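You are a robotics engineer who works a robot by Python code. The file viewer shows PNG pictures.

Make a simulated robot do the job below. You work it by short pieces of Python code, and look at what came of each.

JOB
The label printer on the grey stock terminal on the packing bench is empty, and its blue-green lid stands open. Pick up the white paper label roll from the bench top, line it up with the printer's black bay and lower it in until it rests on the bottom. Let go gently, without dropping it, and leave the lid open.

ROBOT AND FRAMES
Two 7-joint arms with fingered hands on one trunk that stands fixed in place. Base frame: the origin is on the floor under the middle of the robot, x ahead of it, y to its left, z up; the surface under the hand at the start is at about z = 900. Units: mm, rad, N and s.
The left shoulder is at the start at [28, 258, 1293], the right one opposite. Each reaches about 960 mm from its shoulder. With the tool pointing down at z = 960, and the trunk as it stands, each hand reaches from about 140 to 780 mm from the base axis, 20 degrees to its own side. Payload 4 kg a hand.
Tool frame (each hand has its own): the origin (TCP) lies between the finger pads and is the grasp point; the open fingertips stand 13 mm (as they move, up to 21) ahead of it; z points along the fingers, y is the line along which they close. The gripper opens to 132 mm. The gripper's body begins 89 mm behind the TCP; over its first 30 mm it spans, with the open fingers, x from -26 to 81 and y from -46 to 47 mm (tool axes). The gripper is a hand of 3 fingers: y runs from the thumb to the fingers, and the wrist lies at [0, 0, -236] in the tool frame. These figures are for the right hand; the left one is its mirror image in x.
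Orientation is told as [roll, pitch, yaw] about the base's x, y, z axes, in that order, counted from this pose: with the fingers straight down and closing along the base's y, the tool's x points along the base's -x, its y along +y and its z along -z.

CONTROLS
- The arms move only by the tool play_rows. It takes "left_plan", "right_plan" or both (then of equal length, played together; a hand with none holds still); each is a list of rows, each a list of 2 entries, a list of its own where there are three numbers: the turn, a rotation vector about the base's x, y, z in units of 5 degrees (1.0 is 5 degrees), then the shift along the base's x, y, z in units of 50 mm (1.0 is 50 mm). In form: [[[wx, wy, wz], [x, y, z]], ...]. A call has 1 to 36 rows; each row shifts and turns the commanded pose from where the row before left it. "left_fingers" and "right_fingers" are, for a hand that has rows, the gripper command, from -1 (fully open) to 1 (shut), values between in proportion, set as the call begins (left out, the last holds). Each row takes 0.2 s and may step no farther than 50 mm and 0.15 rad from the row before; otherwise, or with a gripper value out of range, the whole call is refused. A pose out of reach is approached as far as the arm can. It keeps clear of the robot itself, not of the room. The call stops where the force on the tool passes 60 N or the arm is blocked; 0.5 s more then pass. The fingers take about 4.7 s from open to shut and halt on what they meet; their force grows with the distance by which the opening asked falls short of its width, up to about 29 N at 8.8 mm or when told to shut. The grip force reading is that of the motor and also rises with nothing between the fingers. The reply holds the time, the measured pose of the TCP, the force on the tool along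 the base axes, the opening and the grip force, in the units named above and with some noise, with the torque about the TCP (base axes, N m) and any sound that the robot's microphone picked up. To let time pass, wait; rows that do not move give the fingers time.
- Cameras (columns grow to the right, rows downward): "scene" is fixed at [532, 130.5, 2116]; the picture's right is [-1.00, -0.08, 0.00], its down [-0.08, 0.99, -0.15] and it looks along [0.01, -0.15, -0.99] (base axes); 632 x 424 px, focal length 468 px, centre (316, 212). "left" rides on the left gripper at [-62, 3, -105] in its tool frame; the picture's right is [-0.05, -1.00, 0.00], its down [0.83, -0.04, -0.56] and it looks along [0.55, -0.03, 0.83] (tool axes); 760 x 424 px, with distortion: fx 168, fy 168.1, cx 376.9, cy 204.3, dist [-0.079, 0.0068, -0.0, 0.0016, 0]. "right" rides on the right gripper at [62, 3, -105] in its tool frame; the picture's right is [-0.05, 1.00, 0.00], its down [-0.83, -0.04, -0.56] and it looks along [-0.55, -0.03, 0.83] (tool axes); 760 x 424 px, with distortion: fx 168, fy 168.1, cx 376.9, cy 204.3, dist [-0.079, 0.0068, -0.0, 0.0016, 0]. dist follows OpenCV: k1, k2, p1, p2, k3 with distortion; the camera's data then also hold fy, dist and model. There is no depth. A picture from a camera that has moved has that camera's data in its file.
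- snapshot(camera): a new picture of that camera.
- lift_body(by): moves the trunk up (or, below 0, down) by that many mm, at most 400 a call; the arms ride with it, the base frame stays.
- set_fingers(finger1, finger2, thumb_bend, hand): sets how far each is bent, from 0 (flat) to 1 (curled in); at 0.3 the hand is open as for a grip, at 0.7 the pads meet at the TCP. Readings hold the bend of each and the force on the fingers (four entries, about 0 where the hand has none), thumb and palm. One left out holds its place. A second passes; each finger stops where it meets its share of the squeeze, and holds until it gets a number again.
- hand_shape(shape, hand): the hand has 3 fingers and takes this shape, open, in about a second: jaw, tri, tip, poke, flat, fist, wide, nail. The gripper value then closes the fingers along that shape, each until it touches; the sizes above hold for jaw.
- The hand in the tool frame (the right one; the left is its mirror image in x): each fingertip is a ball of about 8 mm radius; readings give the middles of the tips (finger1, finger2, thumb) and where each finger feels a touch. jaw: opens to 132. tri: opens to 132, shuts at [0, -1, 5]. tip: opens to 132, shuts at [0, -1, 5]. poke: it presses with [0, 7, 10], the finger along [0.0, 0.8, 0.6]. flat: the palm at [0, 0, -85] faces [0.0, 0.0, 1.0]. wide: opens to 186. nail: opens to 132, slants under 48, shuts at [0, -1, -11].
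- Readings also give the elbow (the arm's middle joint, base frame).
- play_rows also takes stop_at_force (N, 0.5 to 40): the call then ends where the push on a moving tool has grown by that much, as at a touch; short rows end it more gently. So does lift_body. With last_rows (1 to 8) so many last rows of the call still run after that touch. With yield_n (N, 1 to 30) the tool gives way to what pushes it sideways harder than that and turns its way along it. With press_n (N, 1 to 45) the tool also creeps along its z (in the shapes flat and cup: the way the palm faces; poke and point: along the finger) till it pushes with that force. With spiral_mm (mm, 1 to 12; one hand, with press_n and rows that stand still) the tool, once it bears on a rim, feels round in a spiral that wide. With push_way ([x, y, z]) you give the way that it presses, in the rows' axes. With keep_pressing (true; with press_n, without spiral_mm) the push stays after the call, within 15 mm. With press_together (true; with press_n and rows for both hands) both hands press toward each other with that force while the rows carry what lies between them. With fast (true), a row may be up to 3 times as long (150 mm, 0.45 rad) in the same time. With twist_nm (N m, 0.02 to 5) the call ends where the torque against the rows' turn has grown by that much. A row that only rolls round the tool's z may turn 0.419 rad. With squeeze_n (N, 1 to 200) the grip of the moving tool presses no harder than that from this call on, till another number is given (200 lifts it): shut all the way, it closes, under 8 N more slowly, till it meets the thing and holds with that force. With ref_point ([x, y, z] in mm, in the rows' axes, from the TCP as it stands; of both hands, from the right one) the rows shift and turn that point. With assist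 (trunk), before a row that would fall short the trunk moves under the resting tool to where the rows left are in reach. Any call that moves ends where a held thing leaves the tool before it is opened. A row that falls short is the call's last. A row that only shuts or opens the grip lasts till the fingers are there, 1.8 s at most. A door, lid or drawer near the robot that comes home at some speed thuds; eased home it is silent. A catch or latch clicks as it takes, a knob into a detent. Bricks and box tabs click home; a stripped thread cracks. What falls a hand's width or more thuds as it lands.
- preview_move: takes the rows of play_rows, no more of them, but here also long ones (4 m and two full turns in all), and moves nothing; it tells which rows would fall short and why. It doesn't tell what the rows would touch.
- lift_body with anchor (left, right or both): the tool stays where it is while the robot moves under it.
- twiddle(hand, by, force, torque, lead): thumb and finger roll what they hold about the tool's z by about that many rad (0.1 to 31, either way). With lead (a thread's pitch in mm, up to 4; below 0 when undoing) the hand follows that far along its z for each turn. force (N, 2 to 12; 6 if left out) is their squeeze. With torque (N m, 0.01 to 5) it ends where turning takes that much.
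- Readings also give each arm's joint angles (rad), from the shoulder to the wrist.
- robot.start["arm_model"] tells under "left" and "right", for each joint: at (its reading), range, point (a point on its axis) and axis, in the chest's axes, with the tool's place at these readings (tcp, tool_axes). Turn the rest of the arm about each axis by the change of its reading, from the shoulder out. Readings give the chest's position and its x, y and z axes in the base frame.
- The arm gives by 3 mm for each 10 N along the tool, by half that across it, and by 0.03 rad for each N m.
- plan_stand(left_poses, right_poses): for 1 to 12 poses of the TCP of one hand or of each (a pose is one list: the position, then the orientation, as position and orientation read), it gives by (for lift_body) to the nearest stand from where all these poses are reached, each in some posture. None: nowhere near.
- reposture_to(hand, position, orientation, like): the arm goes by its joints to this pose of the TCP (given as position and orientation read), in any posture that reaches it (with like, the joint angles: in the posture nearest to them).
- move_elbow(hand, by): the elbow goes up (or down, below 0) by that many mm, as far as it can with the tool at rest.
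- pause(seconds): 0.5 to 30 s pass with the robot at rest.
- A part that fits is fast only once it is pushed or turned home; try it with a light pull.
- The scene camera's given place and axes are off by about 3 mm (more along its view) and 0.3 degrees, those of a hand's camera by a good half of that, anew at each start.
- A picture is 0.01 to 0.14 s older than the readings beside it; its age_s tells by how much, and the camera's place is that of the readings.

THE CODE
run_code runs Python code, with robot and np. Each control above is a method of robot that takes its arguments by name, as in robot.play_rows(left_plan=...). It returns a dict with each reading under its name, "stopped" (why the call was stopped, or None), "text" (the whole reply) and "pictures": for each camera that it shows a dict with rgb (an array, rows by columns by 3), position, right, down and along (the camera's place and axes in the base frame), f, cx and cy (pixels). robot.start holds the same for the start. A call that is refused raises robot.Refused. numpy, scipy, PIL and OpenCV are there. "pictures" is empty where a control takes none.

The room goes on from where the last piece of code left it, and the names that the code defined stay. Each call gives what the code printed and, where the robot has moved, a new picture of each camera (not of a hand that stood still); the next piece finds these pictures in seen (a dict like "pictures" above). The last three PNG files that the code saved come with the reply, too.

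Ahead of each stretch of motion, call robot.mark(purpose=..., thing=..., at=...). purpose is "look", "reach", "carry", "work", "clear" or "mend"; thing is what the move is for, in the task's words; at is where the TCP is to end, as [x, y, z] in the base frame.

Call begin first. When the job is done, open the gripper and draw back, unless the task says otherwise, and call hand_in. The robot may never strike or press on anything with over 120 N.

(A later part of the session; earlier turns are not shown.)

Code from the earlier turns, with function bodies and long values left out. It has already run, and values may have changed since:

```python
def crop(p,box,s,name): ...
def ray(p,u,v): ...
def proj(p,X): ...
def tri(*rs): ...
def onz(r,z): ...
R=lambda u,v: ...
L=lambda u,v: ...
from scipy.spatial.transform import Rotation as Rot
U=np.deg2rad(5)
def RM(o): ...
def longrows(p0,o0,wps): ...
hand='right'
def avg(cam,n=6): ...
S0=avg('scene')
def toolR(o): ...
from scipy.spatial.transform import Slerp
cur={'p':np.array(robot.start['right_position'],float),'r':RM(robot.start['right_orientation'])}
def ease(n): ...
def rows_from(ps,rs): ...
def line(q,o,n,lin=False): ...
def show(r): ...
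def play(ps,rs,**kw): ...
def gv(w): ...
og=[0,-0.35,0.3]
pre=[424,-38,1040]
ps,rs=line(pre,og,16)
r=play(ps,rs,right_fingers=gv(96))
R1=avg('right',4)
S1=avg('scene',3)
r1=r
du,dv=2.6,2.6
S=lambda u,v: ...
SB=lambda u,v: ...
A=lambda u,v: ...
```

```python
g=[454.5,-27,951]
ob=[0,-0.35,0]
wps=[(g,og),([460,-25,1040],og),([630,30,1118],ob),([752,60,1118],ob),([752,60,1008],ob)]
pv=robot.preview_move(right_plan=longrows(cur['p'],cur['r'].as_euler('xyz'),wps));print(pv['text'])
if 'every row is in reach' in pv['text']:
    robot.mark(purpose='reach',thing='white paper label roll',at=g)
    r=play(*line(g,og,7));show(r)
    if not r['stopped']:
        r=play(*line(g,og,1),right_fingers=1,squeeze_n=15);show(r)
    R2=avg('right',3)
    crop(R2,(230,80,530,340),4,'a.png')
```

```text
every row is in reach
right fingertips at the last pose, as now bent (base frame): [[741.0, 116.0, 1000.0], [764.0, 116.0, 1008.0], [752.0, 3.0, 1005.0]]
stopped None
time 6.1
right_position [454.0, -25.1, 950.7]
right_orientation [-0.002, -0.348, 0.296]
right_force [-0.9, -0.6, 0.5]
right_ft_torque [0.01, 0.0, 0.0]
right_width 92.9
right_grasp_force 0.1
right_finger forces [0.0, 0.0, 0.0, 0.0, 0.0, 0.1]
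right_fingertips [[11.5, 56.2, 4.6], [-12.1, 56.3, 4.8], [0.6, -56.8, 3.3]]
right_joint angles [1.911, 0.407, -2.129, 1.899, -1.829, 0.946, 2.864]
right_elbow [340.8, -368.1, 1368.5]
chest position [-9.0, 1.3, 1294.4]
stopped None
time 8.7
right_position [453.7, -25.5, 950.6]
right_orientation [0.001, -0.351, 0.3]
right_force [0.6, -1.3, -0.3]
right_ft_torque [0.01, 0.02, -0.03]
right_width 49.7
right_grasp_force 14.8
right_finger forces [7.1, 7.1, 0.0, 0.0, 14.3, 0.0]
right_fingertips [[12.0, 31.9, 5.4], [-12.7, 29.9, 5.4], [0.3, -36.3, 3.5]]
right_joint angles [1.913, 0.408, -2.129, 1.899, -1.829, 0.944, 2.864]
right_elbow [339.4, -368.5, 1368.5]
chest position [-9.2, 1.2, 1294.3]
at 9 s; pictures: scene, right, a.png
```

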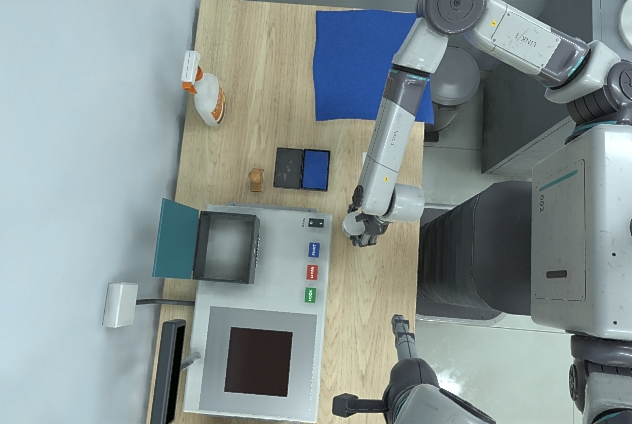

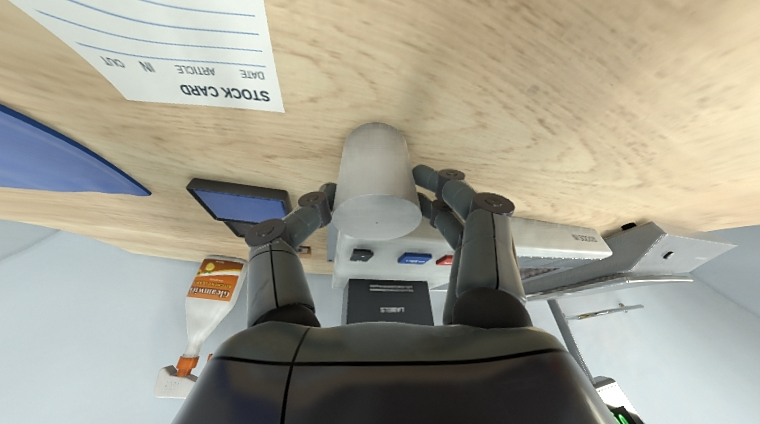

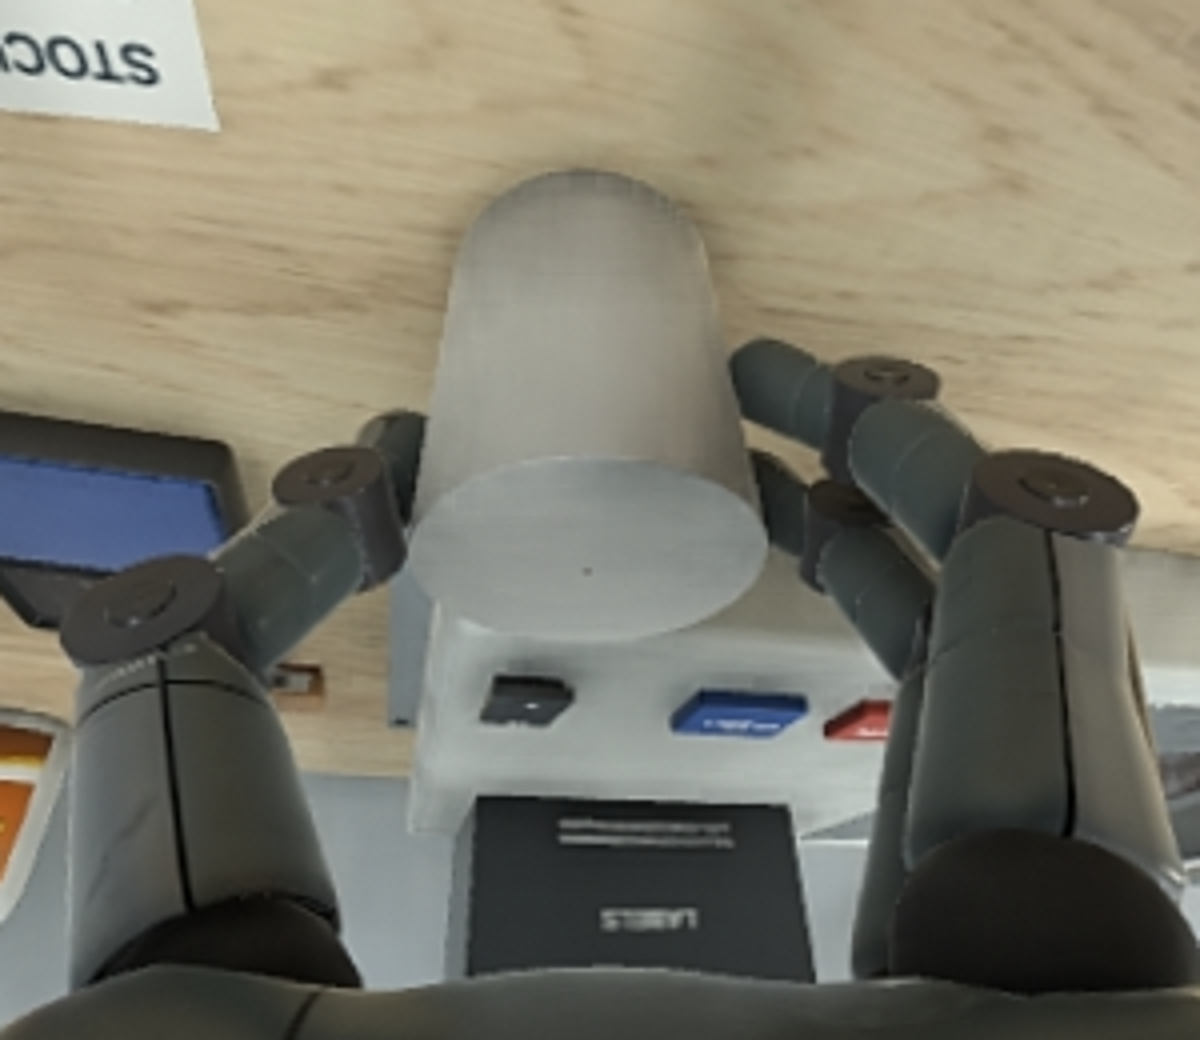

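```python
B=lambda u,v:ray(R2,230+u/4-.5,80+v/4-.5)
print('roll top',tri(A(598,438),B(587,571),S(1077,267)),'card',tri(A(426,251),B(220,131),S(1115,144)))
print('bay bot',tri(A(527,660),B(476,796),SB(800,250)),tri(A(718,678),B(790,805),SB(740,886)))
top=np.array([752,62,1118.])
C=np.array([cur['p'],cur['p']+[0,0,150],[520,-5,1128],top])
tt=np.linspace(0,1,400)[:,None]
Bz=(1-tt)**3*C[0]+3*(1-tt)**2*tt*C[1]+3*(1-tt)*tt**2*C[2]+tt**3*C[3]
sl=np.r_[0,np.cumsum(np.linalg.norm(np.diff(Bz,axis=0),axis=1))];sl/=sl[-1]
s=ease(18)
ps=[np.array([np.interp(a,sl,Bz[:,i]) for i in range(3)]) for a in s]
w=np.clip((s-0.15)/0.85,0,1)
rs=[RM([0,-0.35,0.3*(1-a)]) for a in w]
print(np.round(ps))
pv=robot.preview_move(right_plan=rows_from(ps,rs));print(pv['text'])
if 'every row is in reach' in pv['text']:
    robot.mark(purpose='carry',thing='white paper label roll',at=top.tolist())
    r=play(ps,rs);show(r);r3=r
    R3=avg('right',4);S3=avg('scene',3)
    crop(R3,(230,60,530,340),4,'a.png');crop(S3,(150,180,300,300),8,'b.png')
```

```text
roll top (array([453.4, -28.1, 974. ]), [1.4, 0.7, 0.8]) card (array([ 433.3, -103.9,  901.4]), [1.2, 1.0, 2.1])
bay bot (array([690.9, -20.6, 957.5]), [1.2, 0.9, 0.3]) (array([690. , 137.9, 958.1]), [1.5, 1.0, 1.0])
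[[ 455.  -27.  954.]
 [ 455.  -27.  964.]
 [ 455.  -27.  979.]
 [ 457.  -26. 1000.]
 [ 463.  -24. 1025.]
 [ 473.  -21. 1052.]
 [ 493.  -15. 1078.]
 [ 521.   -6. 1097.]
 [ 553.    4. 1108.]
 [ 587.   14. 1115.]
 [ 621.   24. 1118.]
 [ 652.   33. 1120.]
 [ 681.   41. 1120.]
 [ 705.   48. 1120.]
 [ 725.   54. 1119.]
 [ 740.   59. 1118.]
 [ 749.   61. 1118.]
 [ 752.   62. 1118.]]
every row is in reach
right fingertips at the last pose, as now bent (base frame): [[741.0, 94.0, 1110.0], [764.0, 92.0, 1119.0], [752.0, 26.0, 1115.0]]
stopped None
time 13.4
right_position [750.7, 63.8, 1119.9]
right_orientation [-0.006, -0.352, 0.001]
right_force [-0.4, 0.4, -1.2]
right_ft_torque [-0.03, 0.01, 0.02]
right_width 49.7
right_grasp_force 14.9
right_finger forces [7.1, 7.4, 0.0, 0.0, 14.3, 0.0]
right_fingertips [[12.0, 31.9, 5.4], [-12.7, 29.9, 5.4], [0.3, -36.3, 3.5]]
right_joint angles [1.756, -0.351, -2.578, 0.086, -0.656, 1.293, 1.984]
right_elbow [343.5, -126.1, 1305.4]
chest position [-8.3, 2.3, 1294.9]
at 13 s; pictures: scene, right, a.png, b.png
```

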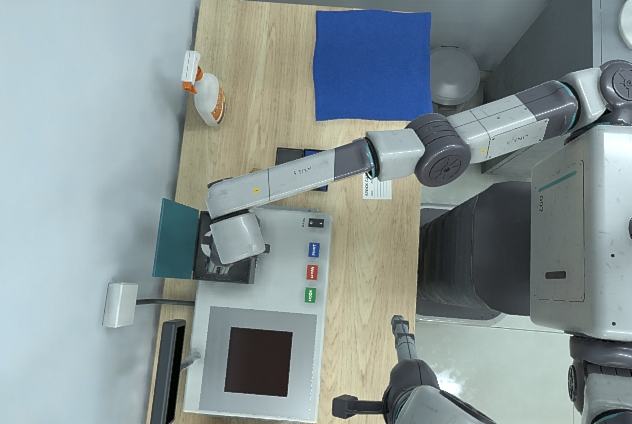

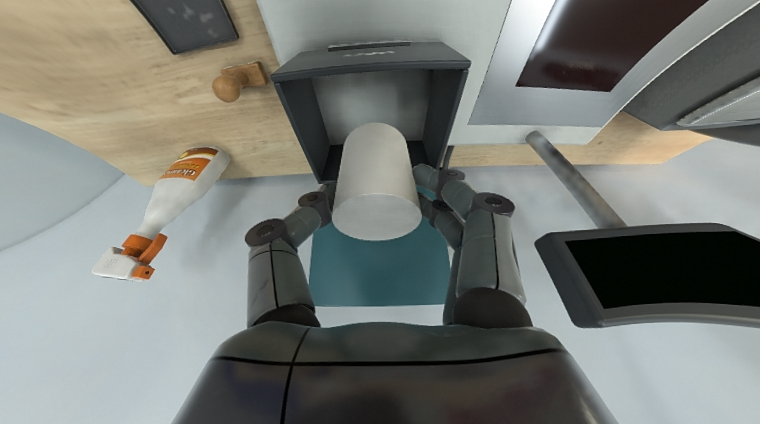

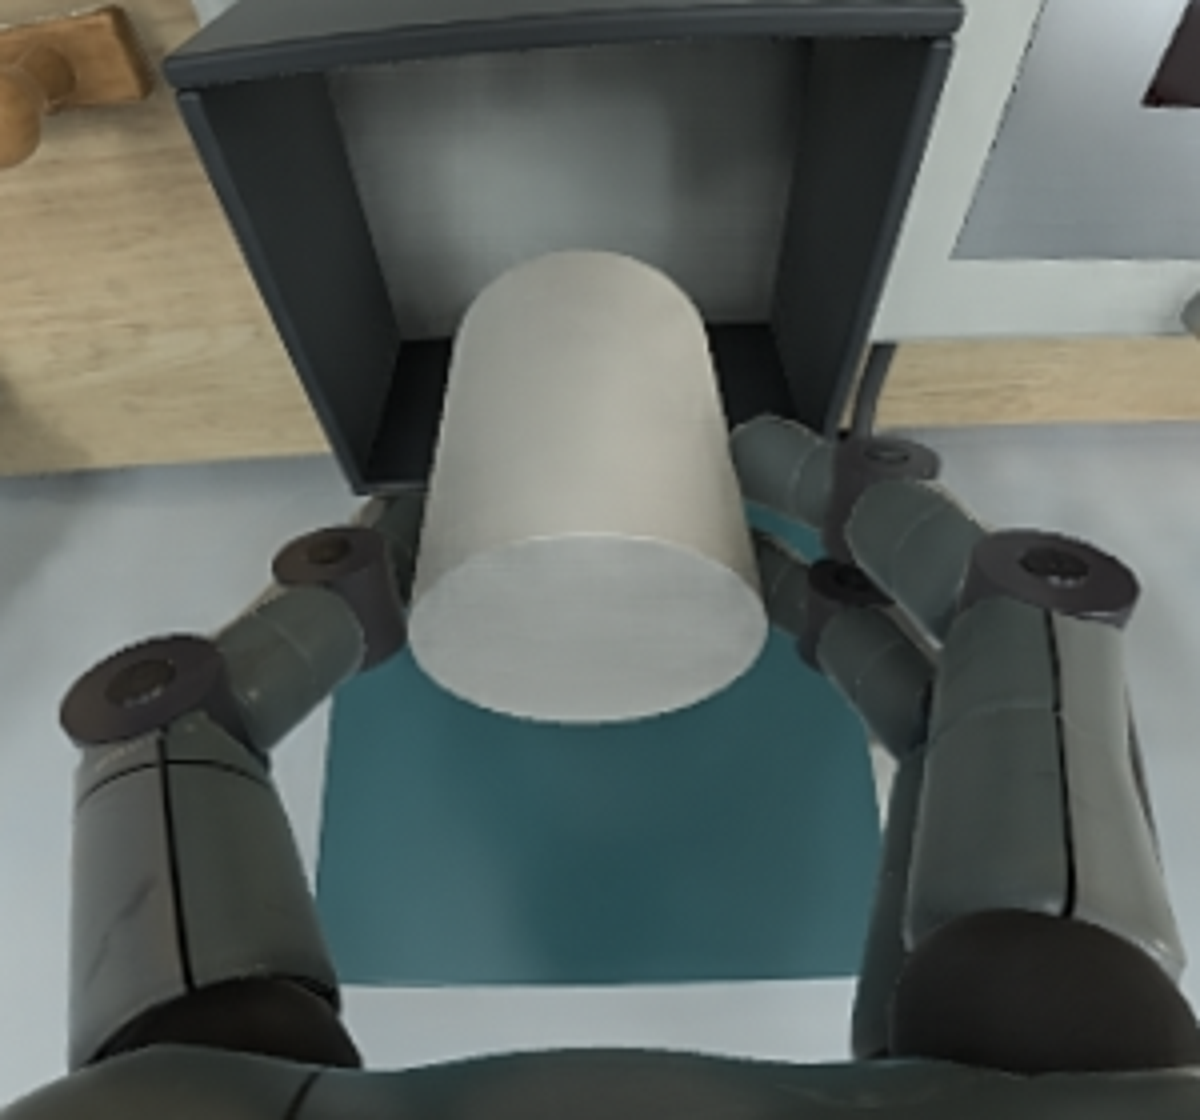

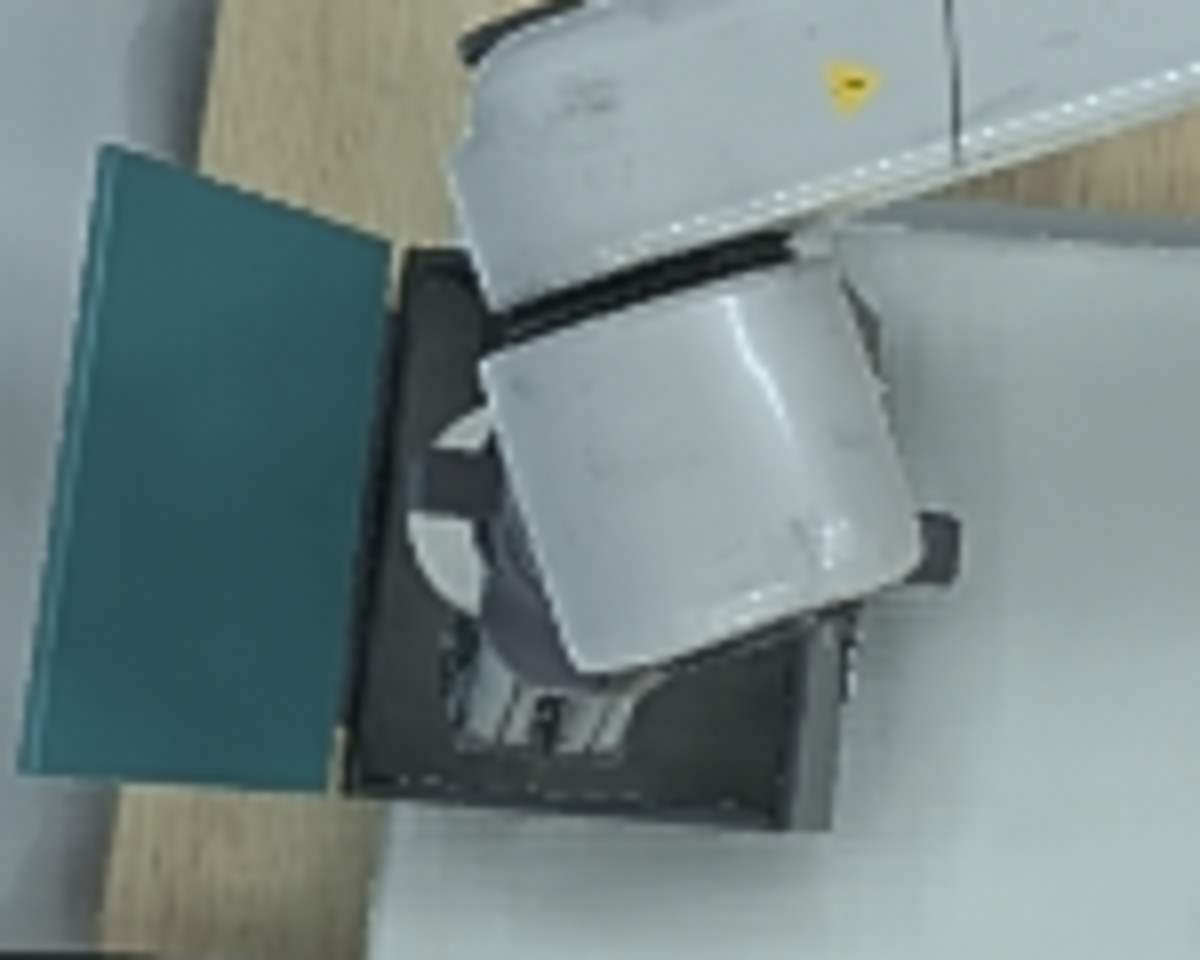

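```python
D=lambda u,v:ray(R3,230+u/4-.5,60+v/4-.5)
print('near right',tri(D(163,62),A(522,777),SB(757,200)))
print('near left',tri(D(964,5),A(732,781),SB(688,888)))
print('far right',tri(D(355,494),A(503,805),SB(207,160)))
print('floor far right',tri(D(400,340),SB(303,232)))
for n,uv in (('in near right',(198,91)),('in near left',(935,39)),('in far right',(363,483)),('in left',(826,430))): print(n,onz(D(*uv),1039))
print(onz(D(400,340),958),onz(D(771,323),958))
# knuckles in the tool frame
Rt=toolR(r3['right_orientation']);pt=np.array(r3['right_position'])
def ontoolx(ry,x):
    o,d=ry;o=Rt.T@(o-pt);d=Rt.T@d;return (o+d*(x-o[0])/d[0]).round(1)
print('finger knuckle',ontoolx(D(1055,566),22),ontoolx(D(1140,590),22),'distal',ontoolx(D(887,455),20),ontoolx(D(940,463),20))
print('thumb knuckle',ontoolx(D(141,682),11),ontoolx(D(60,715),11),'distal',ontoolx(D(327,550),9),ontoolx(D(273,567),9))
```

```text
near right (array([ 691.2,  -19. , 1041.8]), [1.5, 0.7, 1.9])
near left (array([ 691.5,  137.8, 1040. ]), [0.6, 0.1, 0.6])
far right (array([ 819.4,  -19.4, 1039.4]), [0.4, 1.0, 1.1])
floor far right (array([815.8, -16.1, 956. ]), [0.3, 0.3])
in near right [ 698.4  -14.2 1039. ]
in near left [ 698.1  134.2 1039. ]
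in far right [ 814.2  -15.  1039. ]
in left [ 800.6  134.4 1039. ]
[814.4 -15.7 958. ] [815.7 134.4 958. ]
finger knuckle [ 22.   48.  -47.1] [ 22.   54.  -51.9] distal [ 20.   43.  -13.8] [ 20.   49.4 -17.1]
thumb knuckle [ 11.  -53.7 -46.7] [ 11.  -60.9 -52.1] distal [  9.  -41.8 -14.7] [  9.  -48.9 -19. ]
at 13 s; pictures: none, as the robot has not moved
```

```python
robot.mark(purpose='carry',thing='white paper label roll',at=[753,62,1008])
r=play(*line([753,62,1018],ob,10));show(r)
if not r['stopped'] and np.linalg.norm(r['right_force'])<4:
    r=play(*line([753,62,1000],ob,15,lin=True),stop_at_force=2.5);show(r)
R4=avg('right',3);crop(R4,(180,20,580,340),3,'a.png')
```

```text
stopped None
time 16.6
right_position [752.7, 61.4, 1017.2]
right_orientation [0.0, -0.352, -0.002]
right_force [0.0, 1.0, -1.4]
right_ft_torque [0.01, 0.04, 0.02]
right_width 49.7
right_grasp_force 15.1
right_finger forces [7.0, 7.2, 0.1, 0.0, 14.4, 0.0]
right_fingertips [[12.0, 31.9, 5.4], [-12.7, 29.9, 5.4], [0.3, -36.3, 3.5]]
right_joint angles [1.632, -0.326, -2.513, 0.152, -0.785, 1.133, 2.03]
right_elbow [342.8, -132.7, 1269.9]
chest position [-7.9, 2.0, 1294.7]
stopped stopped in row 9 (right hand): the force on the tool changed by as much as was asked; the commanded pose now lies on the row's line, as far along as the tool got
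time 19.0
right_position [751.5, 62.6, 1011.0]
right_orientation [0.002, -0.352, -0.002]
right_force [-0.4, -1.0, 0.7]
right_ft_torque [0.01, -0.02, 0.01]
right_width 49.7
right_grasp_force 14.8
right_finger forces [7.2, 7.3, 0.0, 0.0, 14.4, 0.0]
right_fingertips [[12.0, 31.9, 5.4], [-12.7, 29.9, 5.4], [0.3, -36.3, 3.5]]
right_joint angles [1.573, -0.356, -2.576, 0.052, -0.726, 1.15, 1.995]
right_elbow [339.5, -125.9, 1251.2]
chest position [-8.2, 2.1, 1294.2]
at 19 s; pictures: scene, right, a.png
```

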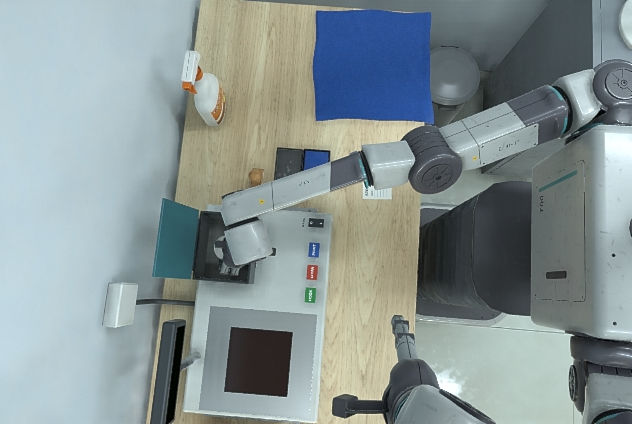

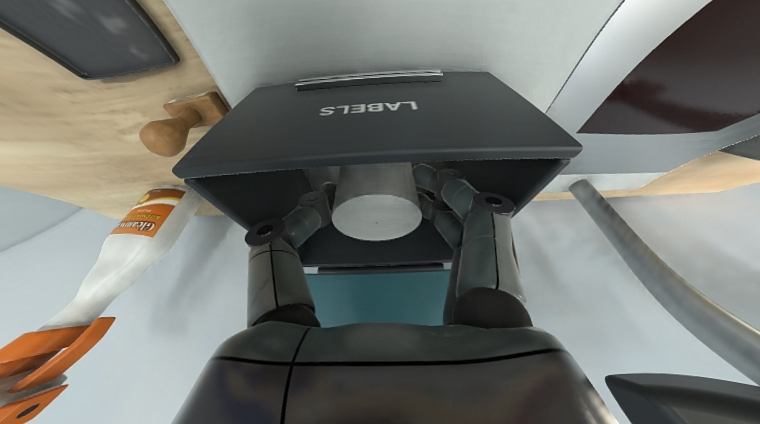

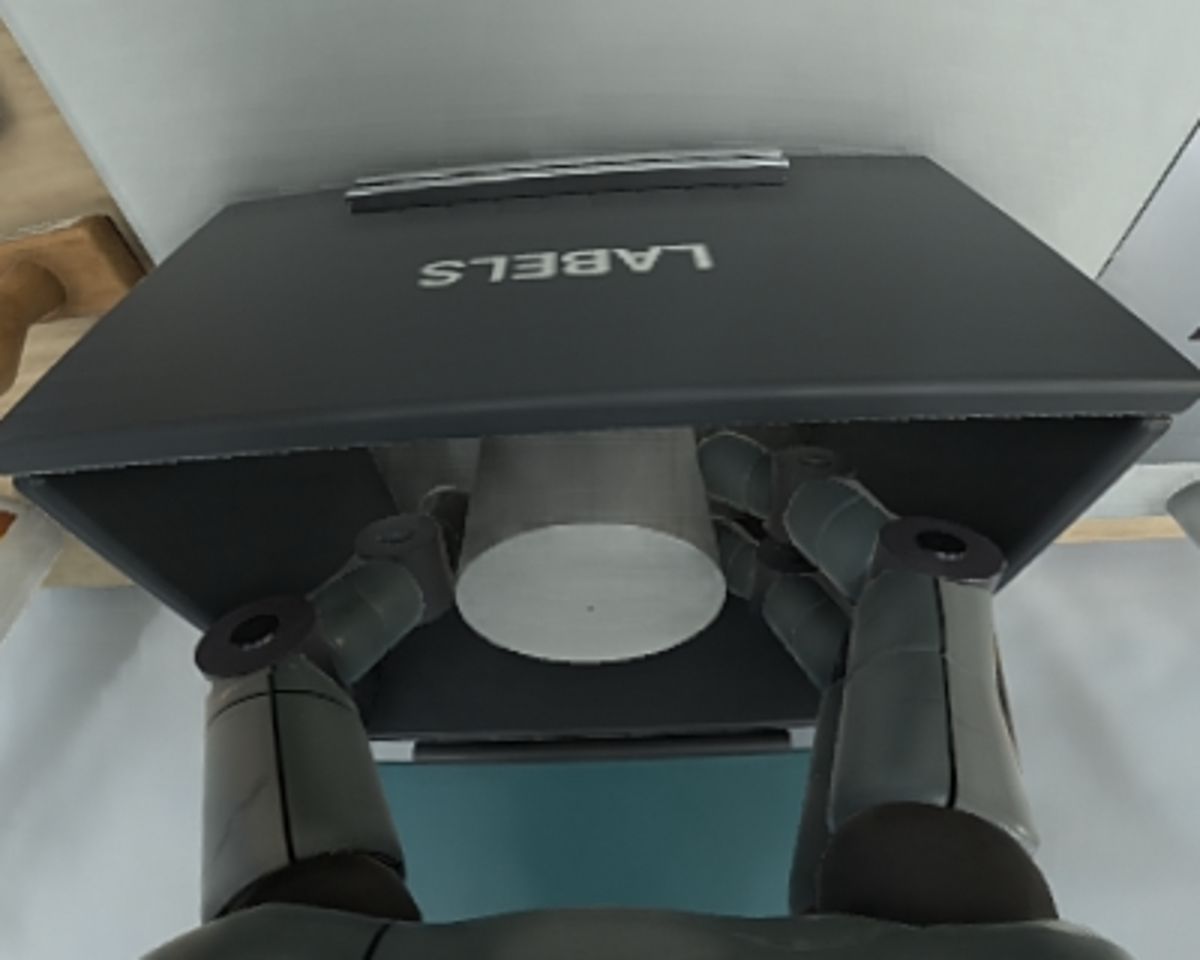

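```python
r=robot.pause(seconds=0.5);print(r['right_force'],r['right_position'])
if r['right_force'][2]>-0.3:
    robot.mark(purpose='clear',thing='white paper label roll',at=cur['p'].tolist())
    r=play(*line(cur['p'],None,1),right_fingers=gv(72));show(r)
    R5=avg('right',3);crop(R5,(180,20,580,340),3,'a.png')
    wps=[([746,62,1065],ob),([670,20,1190],ob)]
    print(robot.preview_move(right_plan=longrows(cur['p'],cur['r'].as_euler('xyz'),wps))['text'])
```

```text
[-1.6, 0.0, 0.3] [751.6, 62.6, 1011.0]
stopped None
time 21.3
right_position [751.8, 62.2, 1011.2]
right_orientation [0.002, -0.355, -0.002]
right_force [-0.1, 0.1, 0.5]
right_ft_torque [0.01, -0.03, -0.01]
right_width 72.1
right_grasp_force 0.1
right_finger forces [0.0, 0.0, 0.0, 0.1, 0.0, 0.0]
right_fingertips [[11.9, 45.4, 4.8], [-12.5, 44.5, 4.9], [0.2, -44.9, 4.0]]
right_joint angles [1.574, -0.356, -2.576, 0.052, -0.726, 1.152, 1.995]
right_elbow [338.0, -125.3, 1254.4]
chest position [-8.0, 2.1, 1294.2]
every row is in reach
right fingertips at the last pose, as now bent (base frame): [[661.0, 63.0, 1181.0], [683.0, 63.0, 1190.0], [672.0, -26.0, 1187.0]]
at 21 s; pictures: scene, right, a.png
```

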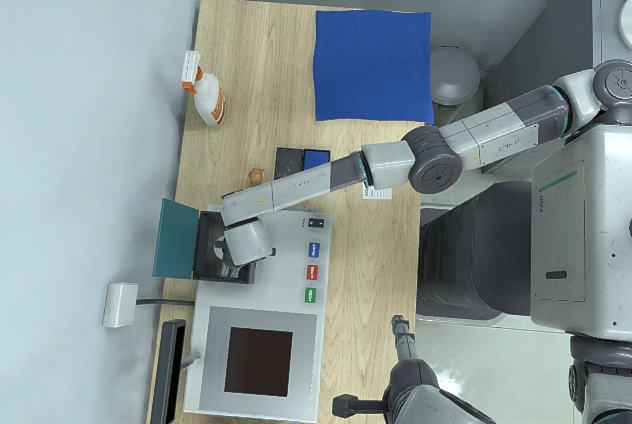

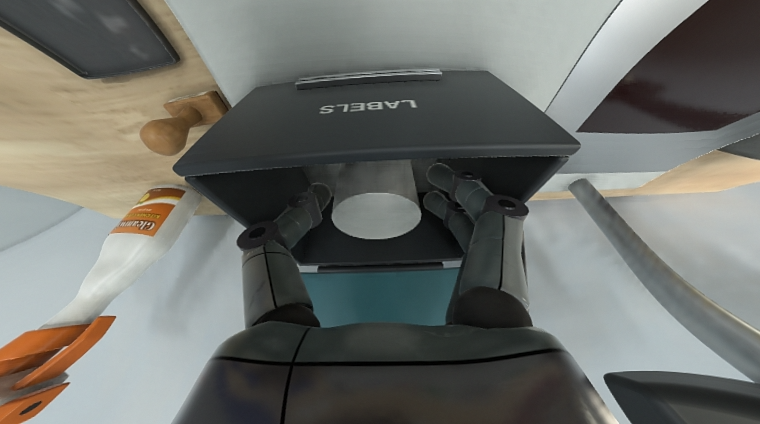

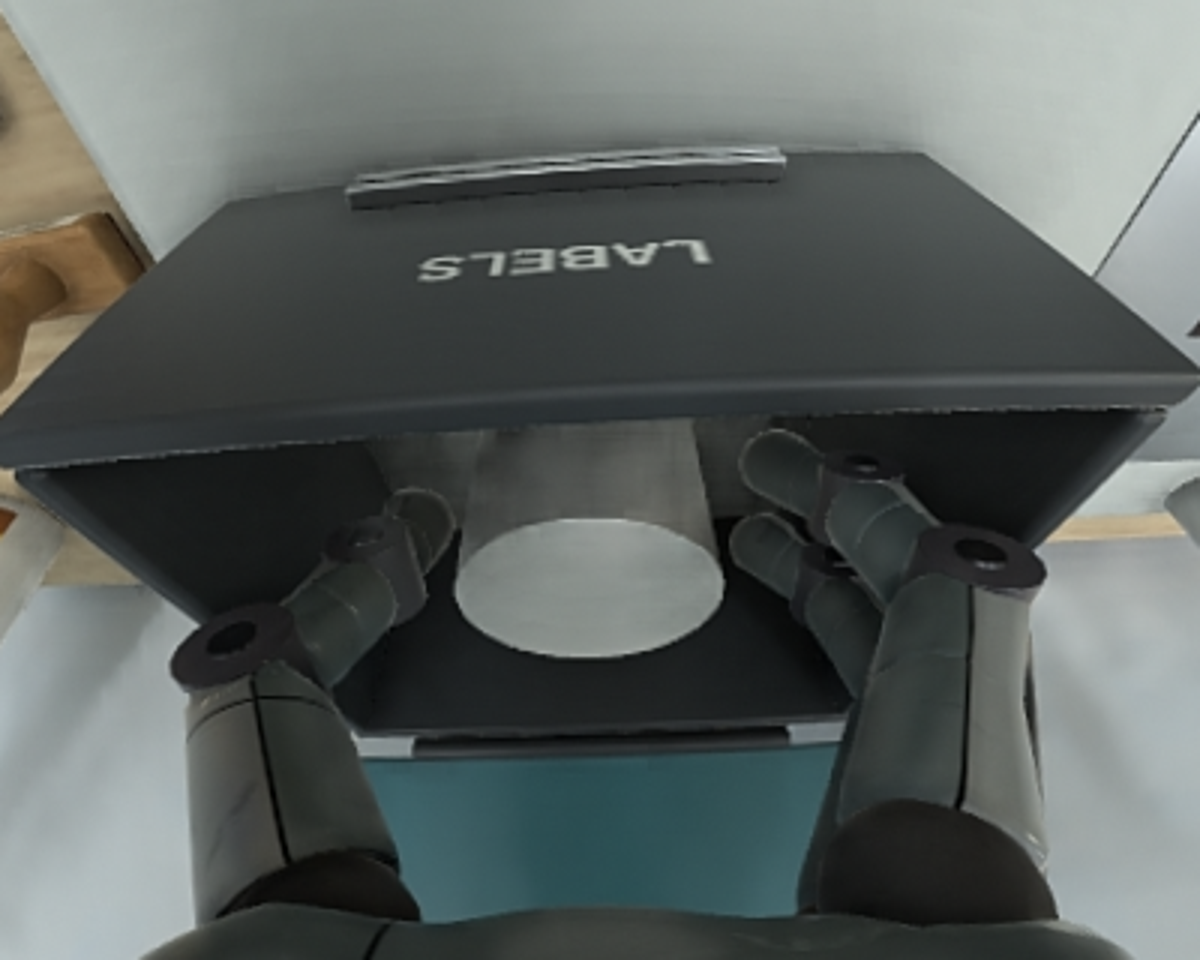

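```python
end=[620,-10,1200]
robot.mark(purpose='clear',thing='white paper label roll',at=end)
r=play(*line([742,62,1075],ob,5));show(r)
if not r['stopped']:
    r=play(*line(end,ob,9),right_fingers=-1);show(r);print(r['text'])
R6=avg('right',3);S6=avg('scene',3)
crop(R6,(230,80,580,340),3,'a.png');crop(S6,(140,170,400,320),5,'b.png')
```

```text
stopped None
time 23.0
right_position [741.8, 60.4, 1074.7]
right_orientation [0.0, -0.348, -0.001]
right_force [0.2, -0.6, -0.4]
right_ft_torque [-0.01, -0.01, 0.0]
right_width 72.2
right_grasp_force 0.1
right_finger forces [0.1, 0.0, 0.0, 0.0, 0.0, 0.1]
right_fingertips [[11.9, 45.4, 4.8], [-12.5, 44.5, 4.9], [0.2, -44.9, 4.0]]
right_joint angles [1.784, -0.23, -2.264, 0.368, -1.014, 1.173, 2.124]
right_elbow [352.6, -157.2, 1326.5]
chest position [-7.9, 1.9, 1294.4]
stopped None
time 25.6
right_position [619.9, -10.7, 1200.5]
right_orientation [0.0, -0.351, -0.001]
right_force [0.2, -0.4, 0.4]
right_ft_torque [-0.01, 0.02, -0.01]
right_width 132.1
right_grasp_force 0.0
right_finger forces [0.0, 0.0, 0.0, 0.0, 0.1, 0.1]
right_fingertips [[12.6, 74.4, 5.5], [-11.0, 73.4, 6.7], [-0.9, -75.6, 4.1]]
right_joint angles [2.208, 0.237, -2.091, 1.272, -1.196, 1.213, 2.478]
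right_elbow [315.7, -308.8, 1468.3]
chest position [-9.3, 1.9, 1298.6]
time: 25.6
left_position: [426.9, 243.4, 1495.5]
left_orientation: [0.0, 0.002, 0.002]
left_force: [0.3, 0.3, -0.5]
left_ft_torque: [0.0, 0.02, -0.02]
left_width: 132.0
left_grasp_force: 0.0
left_shape: jaw
left_bend: [0.3, 0.3, 0.3]
left_finger forces: [0.0, 0.1, 0.0, 0.0, 0.0, 0.0]
left_fingertips: [[-12.0, 73.8, 5.2], [12.3, 74.0, 5.0], [0.0, -75.6, 3.7]]
left_joint angles: [-0.264, 2.552, 0.791, 1.272, -0.696, 1.963, -1.121]
left_elbow: [139.8, 429.1, 1571.0]
right_position: [619.9, -10.7, 1200.5]
right_orientation: [0.0, -0.351, -0.001]
right_force: [0.2, -0.4, 0.4]
right_ft_torque: [-0.01, 0.02, -0.01]
right_width: 132.1
right_grasp_force: 0.0
right_shape: jaw
right_bend: [0.3, 0.3, 0.26]
right_finger forces: [0.0, 0.0, 0.0, 0.0, 0.1, 0.1]
right_fingertips: [[12.6, 74.4, 5.5], [-11.0, 73.4, 6.7], [-0.9, -75.6, 4.1]]
right_joint angles: [2.208, 0.237, -2.091, 1.272, -1.196, 1.213, 2.478]
right_elbow: [315.7, -308.8, 1468.3]
right joints allow a turn about the tool's z of: [0.524, -5.411]
trunk travel left (down, up): [-321.0, 140.0]
chest position: [-9.3, 1.9, 1298.6]
chest axes: [[0.9986, -0.0001, -0.0531], [0.0, 1.0, -0.0008], [0.0531, 0.0008, 0.9986]]
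at 26 s; pictures: scene, right, a.png, b.png
```

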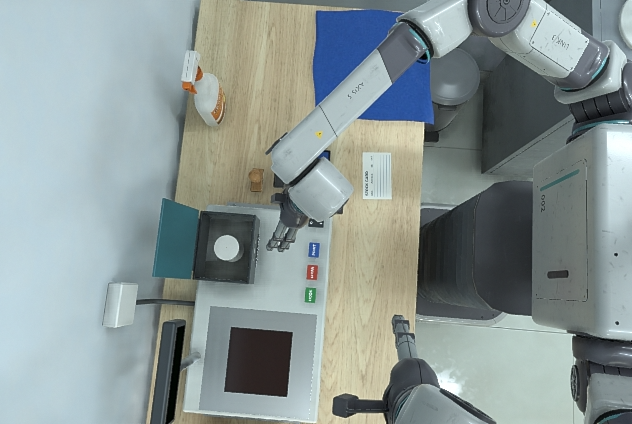

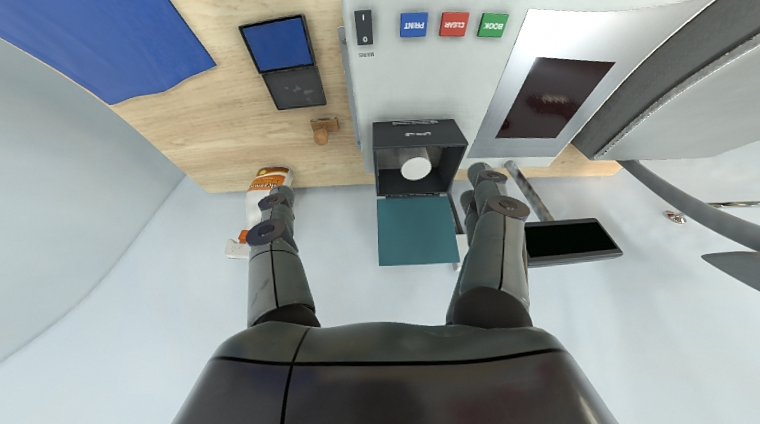

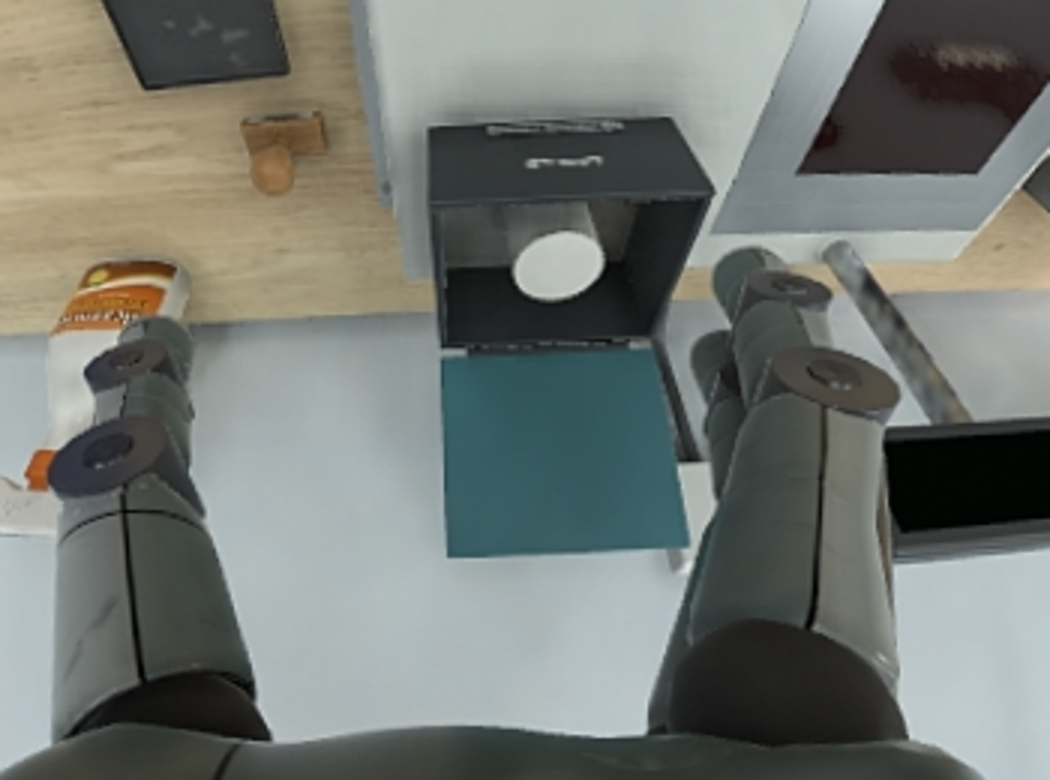

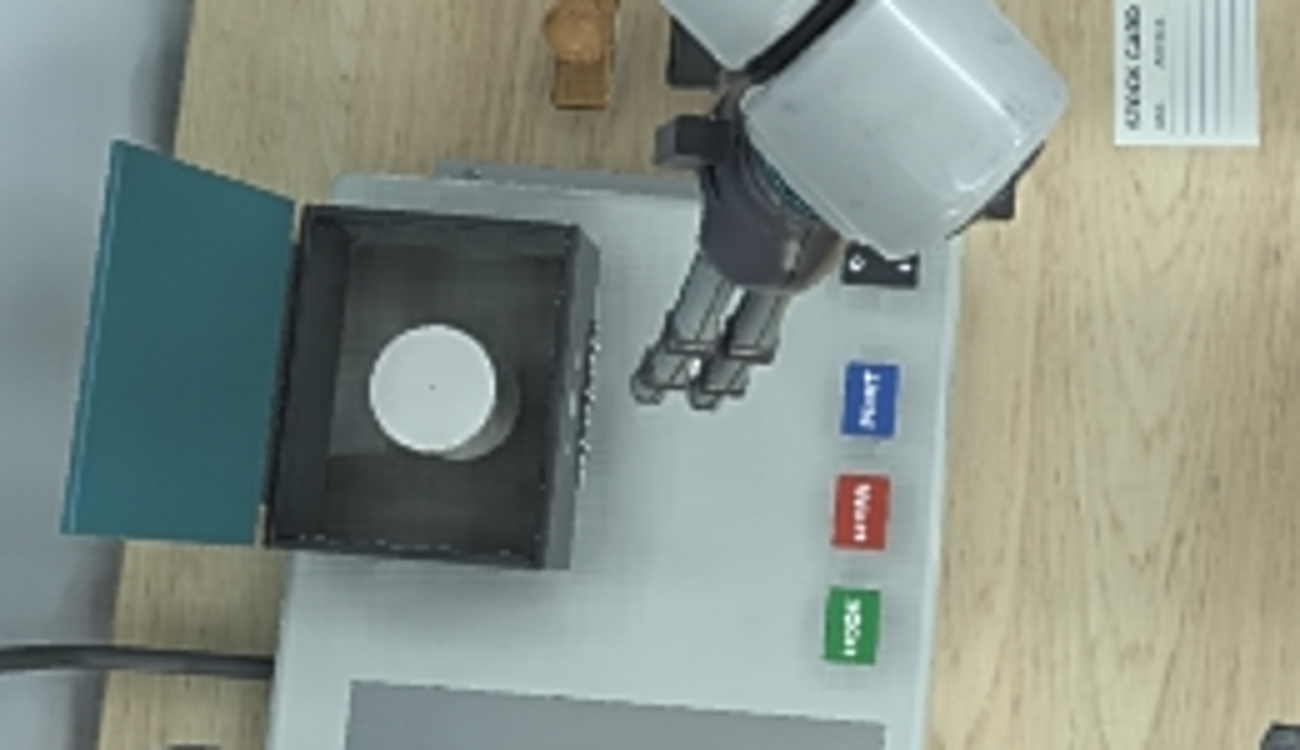

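Request:
hand_in()

```text
Handed in.
```

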